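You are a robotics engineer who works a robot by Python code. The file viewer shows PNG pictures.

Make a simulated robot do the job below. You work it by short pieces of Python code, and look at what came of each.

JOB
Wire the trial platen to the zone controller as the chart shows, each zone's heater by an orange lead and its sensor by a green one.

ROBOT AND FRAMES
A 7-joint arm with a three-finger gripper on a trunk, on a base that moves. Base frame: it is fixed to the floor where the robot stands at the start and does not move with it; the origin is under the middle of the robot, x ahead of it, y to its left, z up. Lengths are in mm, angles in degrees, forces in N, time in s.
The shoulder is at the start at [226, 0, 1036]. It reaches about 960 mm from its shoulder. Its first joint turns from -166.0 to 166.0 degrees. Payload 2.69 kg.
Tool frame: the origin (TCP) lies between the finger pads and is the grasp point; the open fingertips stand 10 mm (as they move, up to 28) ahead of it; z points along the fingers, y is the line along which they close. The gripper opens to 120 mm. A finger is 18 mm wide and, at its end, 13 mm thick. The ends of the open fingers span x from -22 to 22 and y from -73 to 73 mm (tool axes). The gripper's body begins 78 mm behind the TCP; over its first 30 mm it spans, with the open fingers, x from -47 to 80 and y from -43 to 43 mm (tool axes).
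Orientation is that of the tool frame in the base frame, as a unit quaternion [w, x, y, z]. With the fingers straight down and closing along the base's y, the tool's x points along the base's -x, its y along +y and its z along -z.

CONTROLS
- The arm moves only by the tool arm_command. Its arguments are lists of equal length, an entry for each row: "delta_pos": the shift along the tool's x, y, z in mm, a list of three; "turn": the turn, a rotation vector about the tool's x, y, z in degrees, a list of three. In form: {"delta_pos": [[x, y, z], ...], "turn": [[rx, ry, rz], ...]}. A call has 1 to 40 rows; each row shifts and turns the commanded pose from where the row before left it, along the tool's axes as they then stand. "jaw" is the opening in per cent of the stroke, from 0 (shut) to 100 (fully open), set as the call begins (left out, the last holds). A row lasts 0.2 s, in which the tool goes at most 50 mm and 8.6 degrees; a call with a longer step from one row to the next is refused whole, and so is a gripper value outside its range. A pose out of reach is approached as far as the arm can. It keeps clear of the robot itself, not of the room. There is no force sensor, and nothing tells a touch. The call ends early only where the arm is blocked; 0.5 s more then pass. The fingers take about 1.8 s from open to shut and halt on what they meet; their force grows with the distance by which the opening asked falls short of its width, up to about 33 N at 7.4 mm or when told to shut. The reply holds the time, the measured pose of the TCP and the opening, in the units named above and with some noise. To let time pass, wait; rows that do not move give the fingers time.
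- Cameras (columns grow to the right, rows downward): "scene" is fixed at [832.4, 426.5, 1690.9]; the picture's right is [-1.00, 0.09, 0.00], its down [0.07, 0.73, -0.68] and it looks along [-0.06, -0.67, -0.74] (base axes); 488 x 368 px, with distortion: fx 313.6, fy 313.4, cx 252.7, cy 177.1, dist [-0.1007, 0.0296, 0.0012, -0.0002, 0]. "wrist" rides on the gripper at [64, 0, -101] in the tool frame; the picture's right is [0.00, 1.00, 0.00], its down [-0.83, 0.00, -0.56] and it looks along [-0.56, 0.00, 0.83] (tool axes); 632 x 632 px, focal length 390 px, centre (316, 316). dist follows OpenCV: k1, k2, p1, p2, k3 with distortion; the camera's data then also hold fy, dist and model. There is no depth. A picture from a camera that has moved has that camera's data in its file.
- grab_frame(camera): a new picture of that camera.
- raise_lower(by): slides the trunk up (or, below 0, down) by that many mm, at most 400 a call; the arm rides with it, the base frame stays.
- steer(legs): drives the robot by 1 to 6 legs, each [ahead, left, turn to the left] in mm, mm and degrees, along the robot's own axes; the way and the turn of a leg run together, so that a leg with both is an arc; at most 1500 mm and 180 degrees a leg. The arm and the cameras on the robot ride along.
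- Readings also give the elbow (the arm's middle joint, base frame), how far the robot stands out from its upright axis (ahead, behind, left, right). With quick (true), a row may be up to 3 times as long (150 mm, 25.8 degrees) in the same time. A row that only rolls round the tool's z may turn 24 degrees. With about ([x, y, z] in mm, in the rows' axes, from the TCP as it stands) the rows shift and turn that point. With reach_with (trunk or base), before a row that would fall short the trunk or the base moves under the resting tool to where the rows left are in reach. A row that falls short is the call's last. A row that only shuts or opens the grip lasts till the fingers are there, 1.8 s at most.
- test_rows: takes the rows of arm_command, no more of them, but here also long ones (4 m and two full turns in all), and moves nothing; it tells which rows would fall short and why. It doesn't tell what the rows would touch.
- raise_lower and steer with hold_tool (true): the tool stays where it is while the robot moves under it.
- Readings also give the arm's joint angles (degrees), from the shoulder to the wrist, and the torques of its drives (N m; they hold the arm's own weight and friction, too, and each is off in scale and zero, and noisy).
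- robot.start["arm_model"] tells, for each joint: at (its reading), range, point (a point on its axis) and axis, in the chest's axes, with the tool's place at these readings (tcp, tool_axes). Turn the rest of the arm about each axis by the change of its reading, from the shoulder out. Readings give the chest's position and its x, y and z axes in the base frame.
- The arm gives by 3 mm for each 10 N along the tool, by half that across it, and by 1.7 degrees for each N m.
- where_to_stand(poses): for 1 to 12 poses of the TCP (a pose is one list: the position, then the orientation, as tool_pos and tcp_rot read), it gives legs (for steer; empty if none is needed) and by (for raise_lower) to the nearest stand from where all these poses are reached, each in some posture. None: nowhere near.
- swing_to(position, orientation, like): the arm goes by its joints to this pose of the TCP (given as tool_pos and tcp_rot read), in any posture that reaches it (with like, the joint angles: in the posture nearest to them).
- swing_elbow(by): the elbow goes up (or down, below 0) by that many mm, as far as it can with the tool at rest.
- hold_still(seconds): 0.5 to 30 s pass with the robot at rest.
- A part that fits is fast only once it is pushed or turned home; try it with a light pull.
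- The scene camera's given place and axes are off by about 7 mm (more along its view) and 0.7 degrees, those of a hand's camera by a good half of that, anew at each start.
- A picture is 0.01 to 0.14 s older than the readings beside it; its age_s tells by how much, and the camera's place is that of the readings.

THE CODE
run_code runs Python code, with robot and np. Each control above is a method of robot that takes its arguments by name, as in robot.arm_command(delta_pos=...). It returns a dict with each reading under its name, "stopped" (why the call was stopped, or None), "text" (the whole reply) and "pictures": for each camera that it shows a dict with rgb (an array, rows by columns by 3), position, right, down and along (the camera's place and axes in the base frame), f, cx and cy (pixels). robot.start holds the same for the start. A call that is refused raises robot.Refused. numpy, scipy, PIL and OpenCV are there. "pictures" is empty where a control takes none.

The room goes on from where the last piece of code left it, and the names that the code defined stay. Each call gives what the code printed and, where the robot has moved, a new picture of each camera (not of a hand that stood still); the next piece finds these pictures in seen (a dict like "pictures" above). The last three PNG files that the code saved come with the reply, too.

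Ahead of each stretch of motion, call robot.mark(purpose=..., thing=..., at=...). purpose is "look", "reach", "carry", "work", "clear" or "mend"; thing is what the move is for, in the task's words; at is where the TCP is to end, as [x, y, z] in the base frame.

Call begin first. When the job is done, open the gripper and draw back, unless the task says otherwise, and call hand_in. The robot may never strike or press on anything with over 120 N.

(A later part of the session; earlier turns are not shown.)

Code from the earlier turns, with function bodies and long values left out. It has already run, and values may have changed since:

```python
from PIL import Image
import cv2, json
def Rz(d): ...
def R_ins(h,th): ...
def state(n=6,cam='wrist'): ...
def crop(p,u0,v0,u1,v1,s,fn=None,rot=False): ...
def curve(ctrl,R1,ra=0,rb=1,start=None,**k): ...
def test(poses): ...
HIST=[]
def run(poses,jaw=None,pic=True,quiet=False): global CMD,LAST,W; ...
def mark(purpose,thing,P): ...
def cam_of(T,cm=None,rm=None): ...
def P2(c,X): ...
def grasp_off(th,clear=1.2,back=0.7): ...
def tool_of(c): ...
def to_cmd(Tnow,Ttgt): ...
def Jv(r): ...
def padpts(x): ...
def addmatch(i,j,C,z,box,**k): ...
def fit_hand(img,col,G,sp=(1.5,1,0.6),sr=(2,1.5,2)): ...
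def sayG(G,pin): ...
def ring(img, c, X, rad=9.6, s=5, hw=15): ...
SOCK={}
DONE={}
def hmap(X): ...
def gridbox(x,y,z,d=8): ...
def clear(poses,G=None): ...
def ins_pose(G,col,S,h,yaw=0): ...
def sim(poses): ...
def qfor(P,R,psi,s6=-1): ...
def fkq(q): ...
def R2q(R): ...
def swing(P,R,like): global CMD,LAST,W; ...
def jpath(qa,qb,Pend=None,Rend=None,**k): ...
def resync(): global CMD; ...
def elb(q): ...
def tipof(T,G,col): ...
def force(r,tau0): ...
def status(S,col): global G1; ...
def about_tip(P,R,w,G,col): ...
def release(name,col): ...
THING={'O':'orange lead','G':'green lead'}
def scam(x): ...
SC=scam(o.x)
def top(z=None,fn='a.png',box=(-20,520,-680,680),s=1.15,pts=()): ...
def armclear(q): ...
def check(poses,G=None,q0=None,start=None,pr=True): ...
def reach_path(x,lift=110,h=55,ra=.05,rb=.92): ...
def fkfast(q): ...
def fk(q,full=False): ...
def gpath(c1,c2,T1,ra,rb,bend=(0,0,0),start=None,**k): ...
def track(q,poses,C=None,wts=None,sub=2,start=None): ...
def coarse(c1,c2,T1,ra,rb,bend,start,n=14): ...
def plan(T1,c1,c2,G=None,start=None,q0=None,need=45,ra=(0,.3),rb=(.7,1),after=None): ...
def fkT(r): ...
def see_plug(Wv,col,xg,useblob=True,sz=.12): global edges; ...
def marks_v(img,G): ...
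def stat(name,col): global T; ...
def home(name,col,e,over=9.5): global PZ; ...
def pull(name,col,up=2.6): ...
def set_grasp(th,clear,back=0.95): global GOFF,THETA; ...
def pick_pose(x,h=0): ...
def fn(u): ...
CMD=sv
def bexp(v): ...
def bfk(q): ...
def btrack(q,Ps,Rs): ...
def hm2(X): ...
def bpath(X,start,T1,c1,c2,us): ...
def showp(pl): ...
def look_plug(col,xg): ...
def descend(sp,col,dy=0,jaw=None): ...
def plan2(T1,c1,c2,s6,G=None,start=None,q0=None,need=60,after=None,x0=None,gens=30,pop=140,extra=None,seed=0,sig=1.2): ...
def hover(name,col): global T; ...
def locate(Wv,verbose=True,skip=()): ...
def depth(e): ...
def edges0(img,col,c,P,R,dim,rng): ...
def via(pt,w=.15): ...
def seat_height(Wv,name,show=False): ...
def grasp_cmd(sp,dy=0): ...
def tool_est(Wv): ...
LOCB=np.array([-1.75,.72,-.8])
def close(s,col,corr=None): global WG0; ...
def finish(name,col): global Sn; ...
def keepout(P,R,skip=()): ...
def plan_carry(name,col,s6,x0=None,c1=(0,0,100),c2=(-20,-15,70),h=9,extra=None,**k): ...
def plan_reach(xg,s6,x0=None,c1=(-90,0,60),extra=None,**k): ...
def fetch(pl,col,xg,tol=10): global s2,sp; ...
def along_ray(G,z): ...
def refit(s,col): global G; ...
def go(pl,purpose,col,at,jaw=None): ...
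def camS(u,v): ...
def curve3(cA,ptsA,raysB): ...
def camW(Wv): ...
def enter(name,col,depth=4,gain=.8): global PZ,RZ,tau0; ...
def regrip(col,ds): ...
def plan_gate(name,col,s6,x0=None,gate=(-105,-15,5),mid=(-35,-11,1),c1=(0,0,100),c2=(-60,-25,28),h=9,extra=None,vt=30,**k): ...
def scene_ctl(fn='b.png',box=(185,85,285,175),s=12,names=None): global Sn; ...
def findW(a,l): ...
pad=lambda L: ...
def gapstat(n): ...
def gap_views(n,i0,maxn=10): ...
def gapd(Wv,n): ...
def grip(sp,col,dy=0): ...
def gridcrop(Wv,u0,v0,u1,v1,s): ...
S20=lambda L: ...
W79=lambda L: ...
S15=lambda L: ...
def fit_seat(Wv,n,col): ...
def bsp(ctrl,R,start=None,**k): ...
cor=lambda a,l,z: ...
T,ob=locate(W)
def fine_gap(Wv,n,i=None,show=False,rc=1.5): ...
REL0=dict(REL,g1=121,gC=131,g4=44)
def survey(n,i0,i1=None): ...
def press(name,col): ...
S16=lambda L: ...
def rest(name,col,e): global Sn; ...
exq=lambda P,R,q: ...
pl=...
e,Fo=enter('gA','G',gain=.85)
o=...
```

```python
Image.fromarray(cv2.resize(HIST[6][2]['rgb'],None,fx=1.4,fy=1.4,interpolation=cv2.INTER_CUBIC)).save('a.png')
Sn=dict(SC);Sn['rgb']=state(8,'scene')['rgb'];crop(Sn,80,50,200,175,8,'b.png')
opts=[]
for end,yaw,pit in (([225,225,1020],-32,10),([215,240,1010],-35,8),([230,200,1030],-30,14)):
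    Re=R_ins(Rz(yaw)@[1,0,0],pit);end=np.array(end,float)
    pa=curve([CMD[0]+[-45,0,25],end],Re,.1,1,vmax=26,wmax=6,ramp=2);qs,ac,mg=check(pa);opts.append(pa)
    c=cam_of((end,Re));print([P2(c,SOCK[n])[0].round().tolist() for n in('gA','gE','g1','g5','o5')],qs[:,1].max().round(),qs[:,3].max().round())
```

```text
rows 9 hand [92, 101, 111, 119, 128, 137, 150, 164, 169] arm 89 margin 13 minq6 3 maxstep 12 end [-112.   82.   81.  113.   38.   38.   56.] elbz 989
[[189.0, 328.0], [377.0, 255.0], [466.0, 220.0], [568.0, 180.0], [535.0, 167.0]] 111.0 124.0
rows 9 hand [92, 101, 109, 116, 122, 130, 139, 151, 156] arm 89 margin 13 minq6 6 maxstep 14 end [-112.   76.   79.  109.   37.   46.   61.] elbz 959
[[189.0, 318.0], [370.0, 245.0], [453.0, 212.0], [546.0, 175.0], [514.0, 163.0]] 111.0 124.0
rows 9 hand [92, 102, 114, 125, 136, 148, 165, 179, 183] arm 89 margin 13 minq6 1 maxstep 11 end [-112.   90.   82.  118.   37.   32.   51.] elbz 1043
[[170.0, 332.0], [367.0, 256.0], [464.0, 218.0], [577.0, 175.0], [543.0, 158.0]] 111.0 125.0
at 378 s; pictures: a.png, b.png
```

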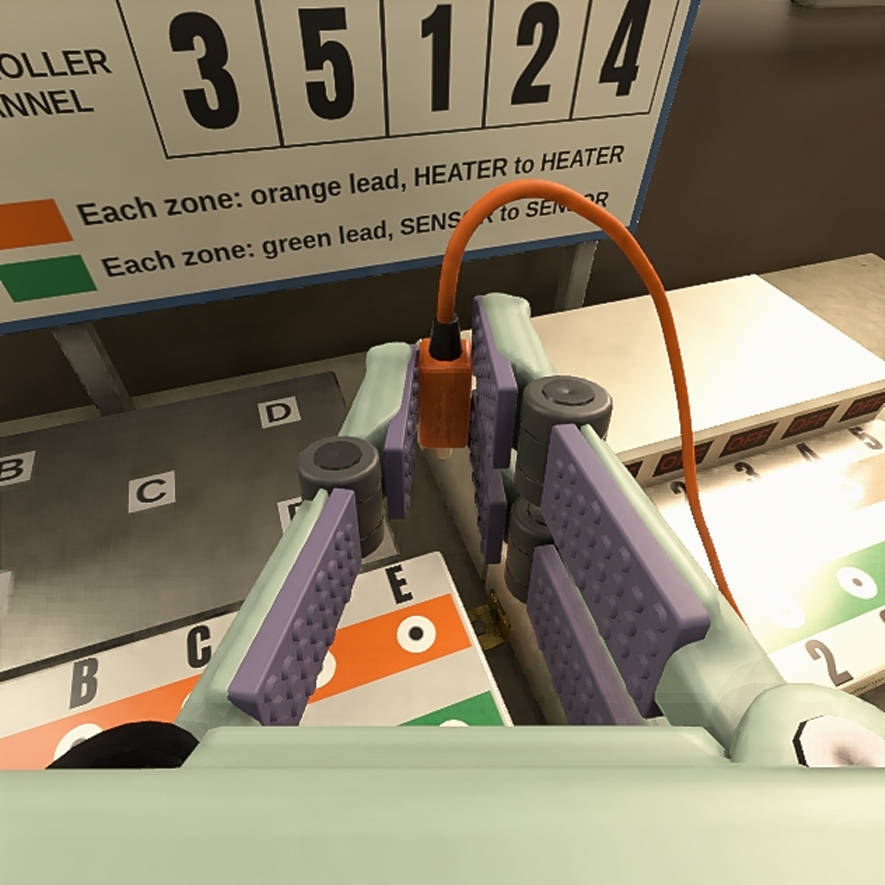

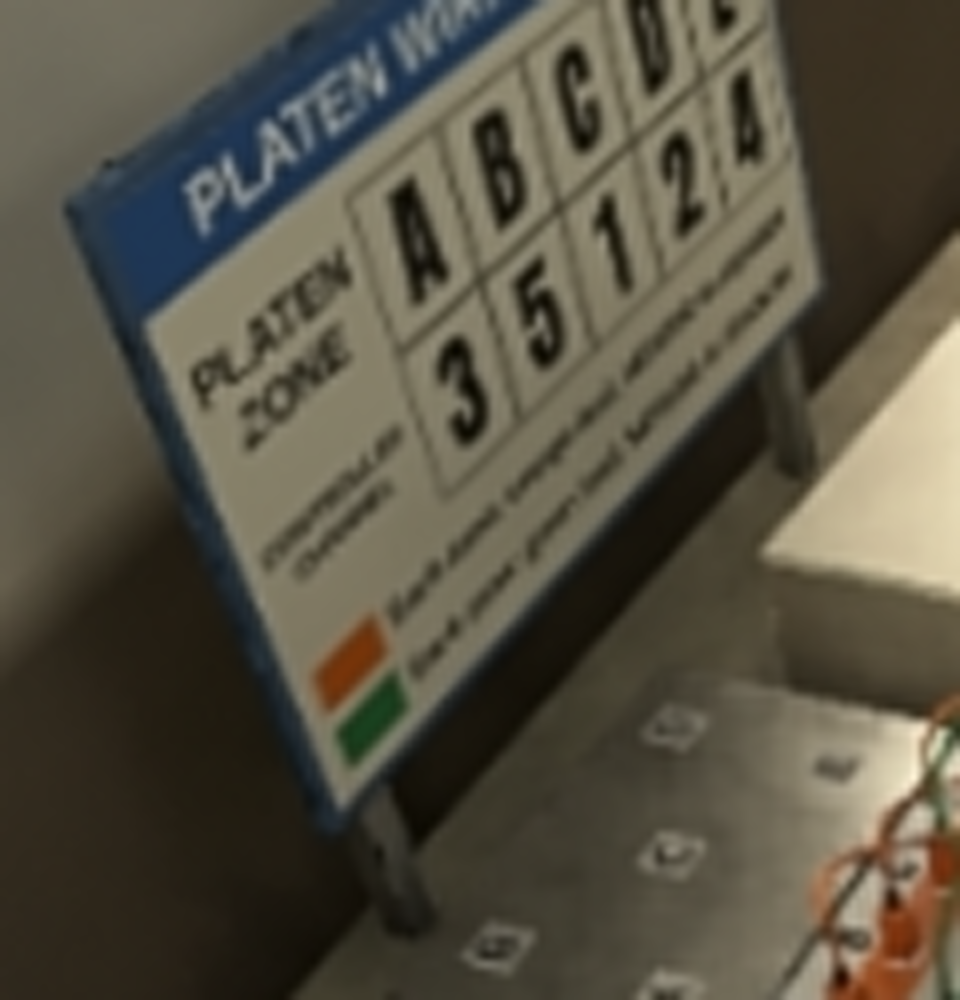

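```python
pa=opts[2];tt=test(pa);print(tt)
if tt.startswith('every'):
    mark('clear',THING['G'],pa[-1][0]);r=run(pa,jaw=100)
    Wf=state(8);Image.fromarray(cv2.resize(Wf['rgb'][90:400,100:632],None,fx=3.2,fy=3.2,interpolation=cv2.INTER_CUBIC)).save('a.png')
    scene_ctl('b.png',(160,70,290,215),8,names=[]) if False else None
    Sn=dict(SC);Sn['rgb']=state(8,'scene')['rgb'];crop(Sn,160,70,320,230,7,'b.png');print(r['text'])
```

```text
every row is in reach
t 380.4 stop None w 120.1 cmd [ 230.  200. 1030.] q [-112.3, 90.7, 82.0, 117.8, 36.8, 31.6, 50.4] chestz 1034.9
   pos [-0.94  0.55  2.3 ] [-0.05 -0.03  0.24] | fk [-1.42  0.33  3.87] [0.   0.04 0.12] | cam [-1.13  0.72  3.78] [-0.21  0.27  0.15]
t: 380.4
tool_pos: [793.6, -276.5, 1032.3]
tcp_rot: [0.281, 0.701, -0.359, 0.548]
gripper_width: 120.1
joint angles: [-112.3, 90.7, 82.0, 117.8, 36.8, 31.6, 50.4]
joint torques: [0.13, 12.02, -11.28, -0.6, -0.89, -0.89, -0.04]
elbow: [335.7, 59.3, 1042.6]
joints allow a turn about the tool's z of: [140.0, -110.0]
trunk travel left (down, up): [-613.0, 0.0]
robot x, y, heading: [82.0, -203.0, -24.5]
stands out: [725.0, 306.0, 423.0, 306.0]
chest position: [192.6, -256.6, 1034.9]
chest axes: [[0.9094, -0.4159, 0.0], [0.4159, 0.9094, 0.0], [0.0, 0.0, 1.0]]
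at 380 s; pictures: scene, wrist, a.png, b.png
```

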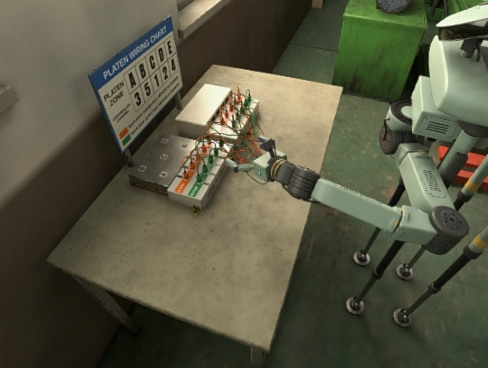

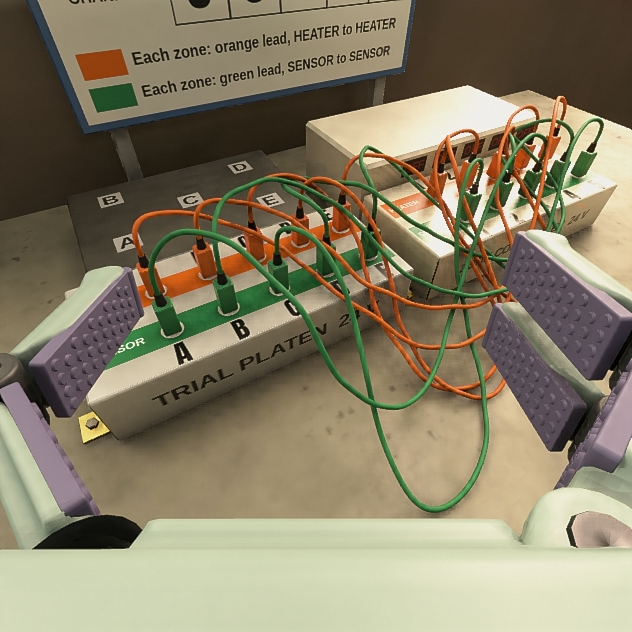

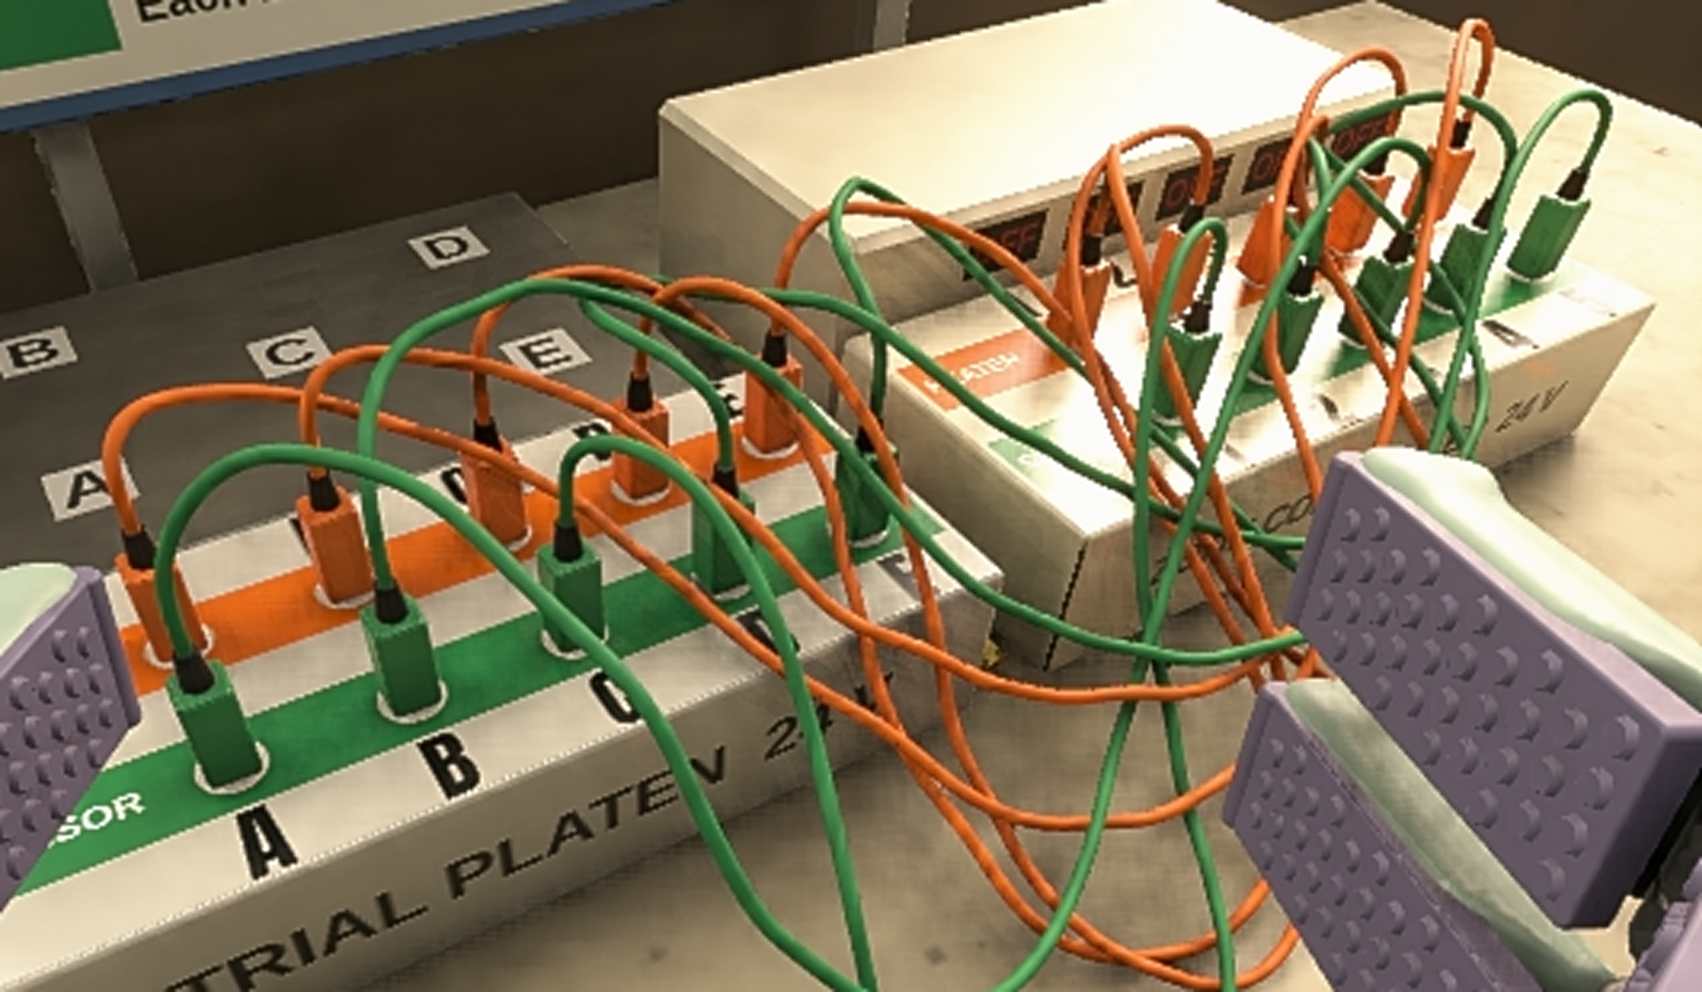

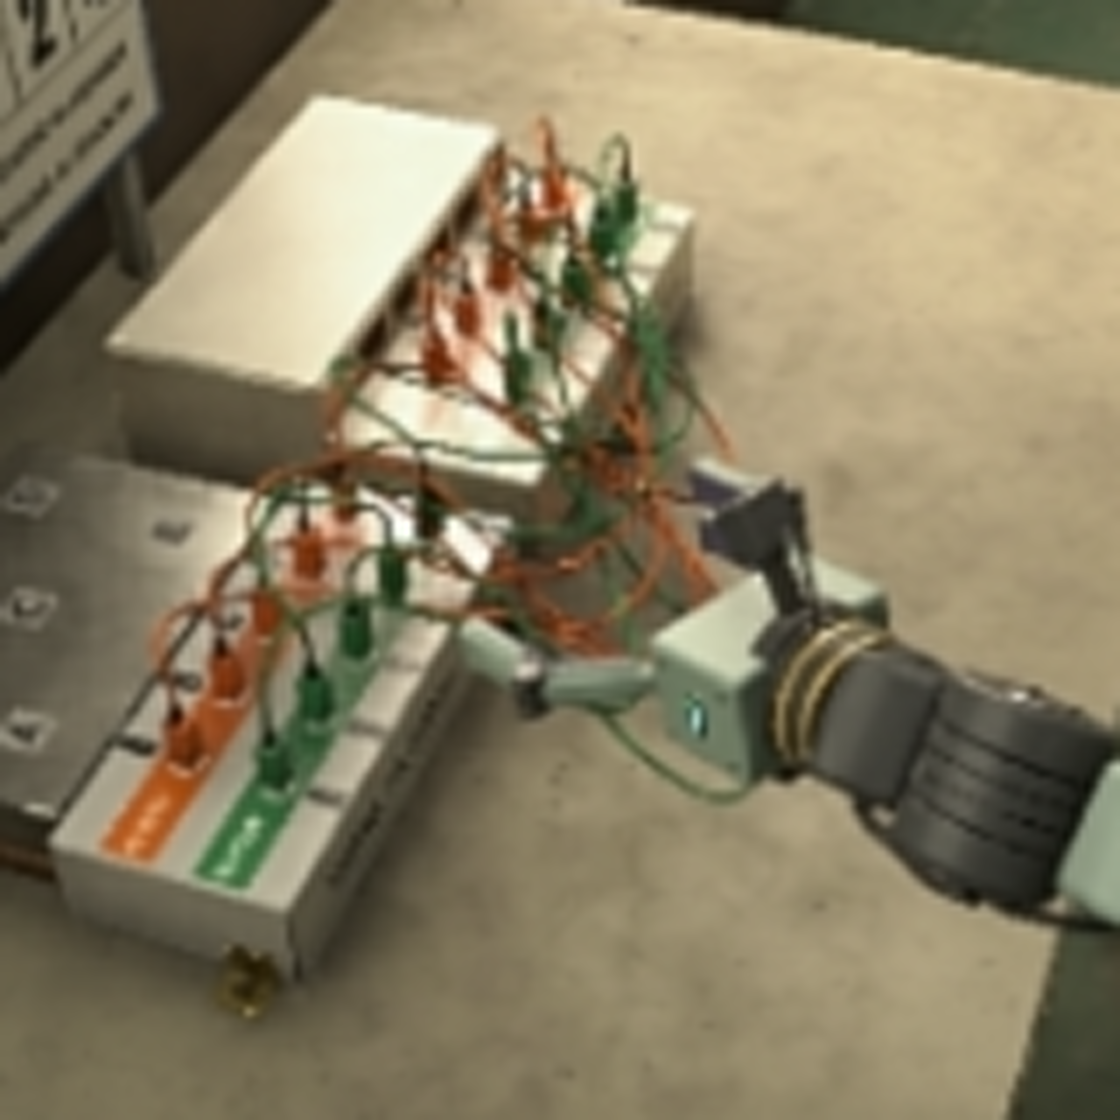

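```python
T_=tool_est(W);T_=(T_[0]+LOCB,T_[1]);c=cam_of(T_);ims=[]
for row in ('o','g'):
  for grp in ('ABCDE','12345'):
    L=[]
    for k in grp:
        S=SOCK[row+k];u,v=P2(c,S+[0,0,20])[0].astype(int);h=34 if grp[0]=='A' else 26;im=cv2.resize(Wf['rgb'][v-h:v+h,u-h:u+h],(300,300),interpolation=cv2.INTER_CUBIC);s=150/h
        for z in (0,30,42):
            p_=(P2(c,S+[0,0,z])[0]-[u-h,v-h]+.5)*s;cv2.drawMarker(im,(int(p_[0]),int(p_[1])),(0,255,255),cv2.MARKER_CROSS,8,1)
        cv2.putText(im,row+k,(4,22),0,.8,(0,0,255),2);L.append(im)
    ims.append(np.hstack(L))
Image.fromarray(np.vstack(ims)).save('a.png');print(len(DONE))
```

```text
20
at 380 s; pictures: a.png
```

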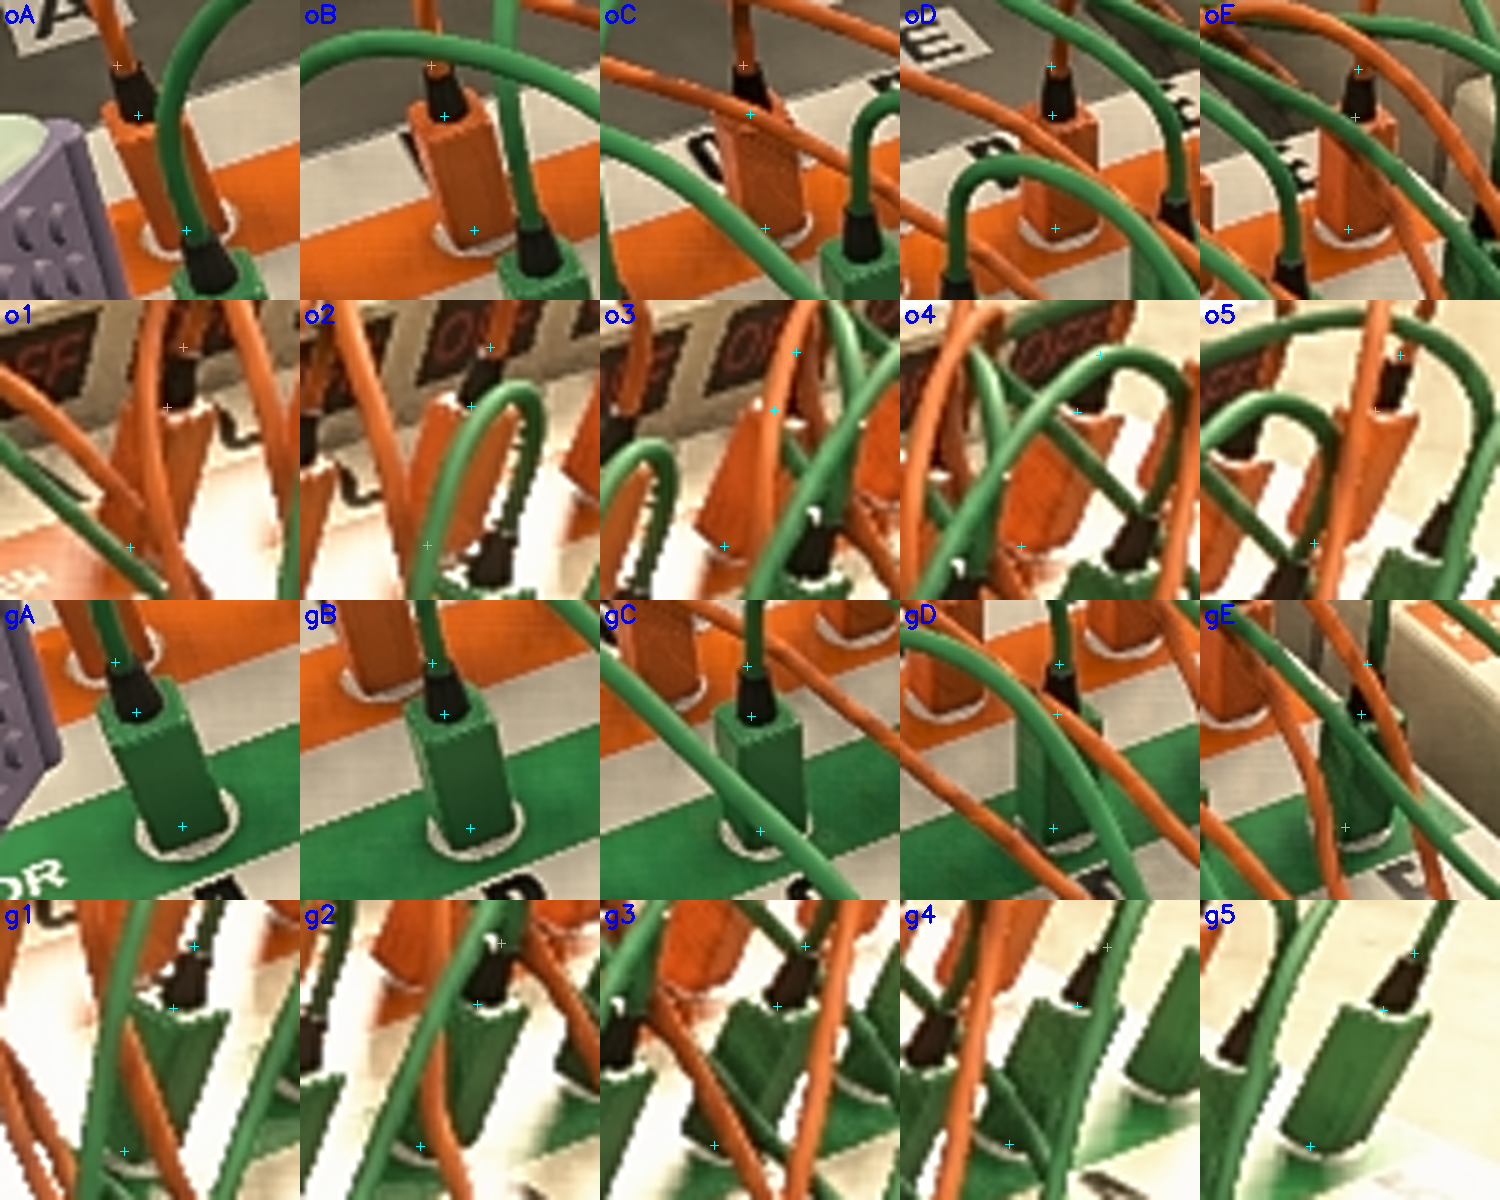

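Request:
hand_in()

```text
Handed in.
```

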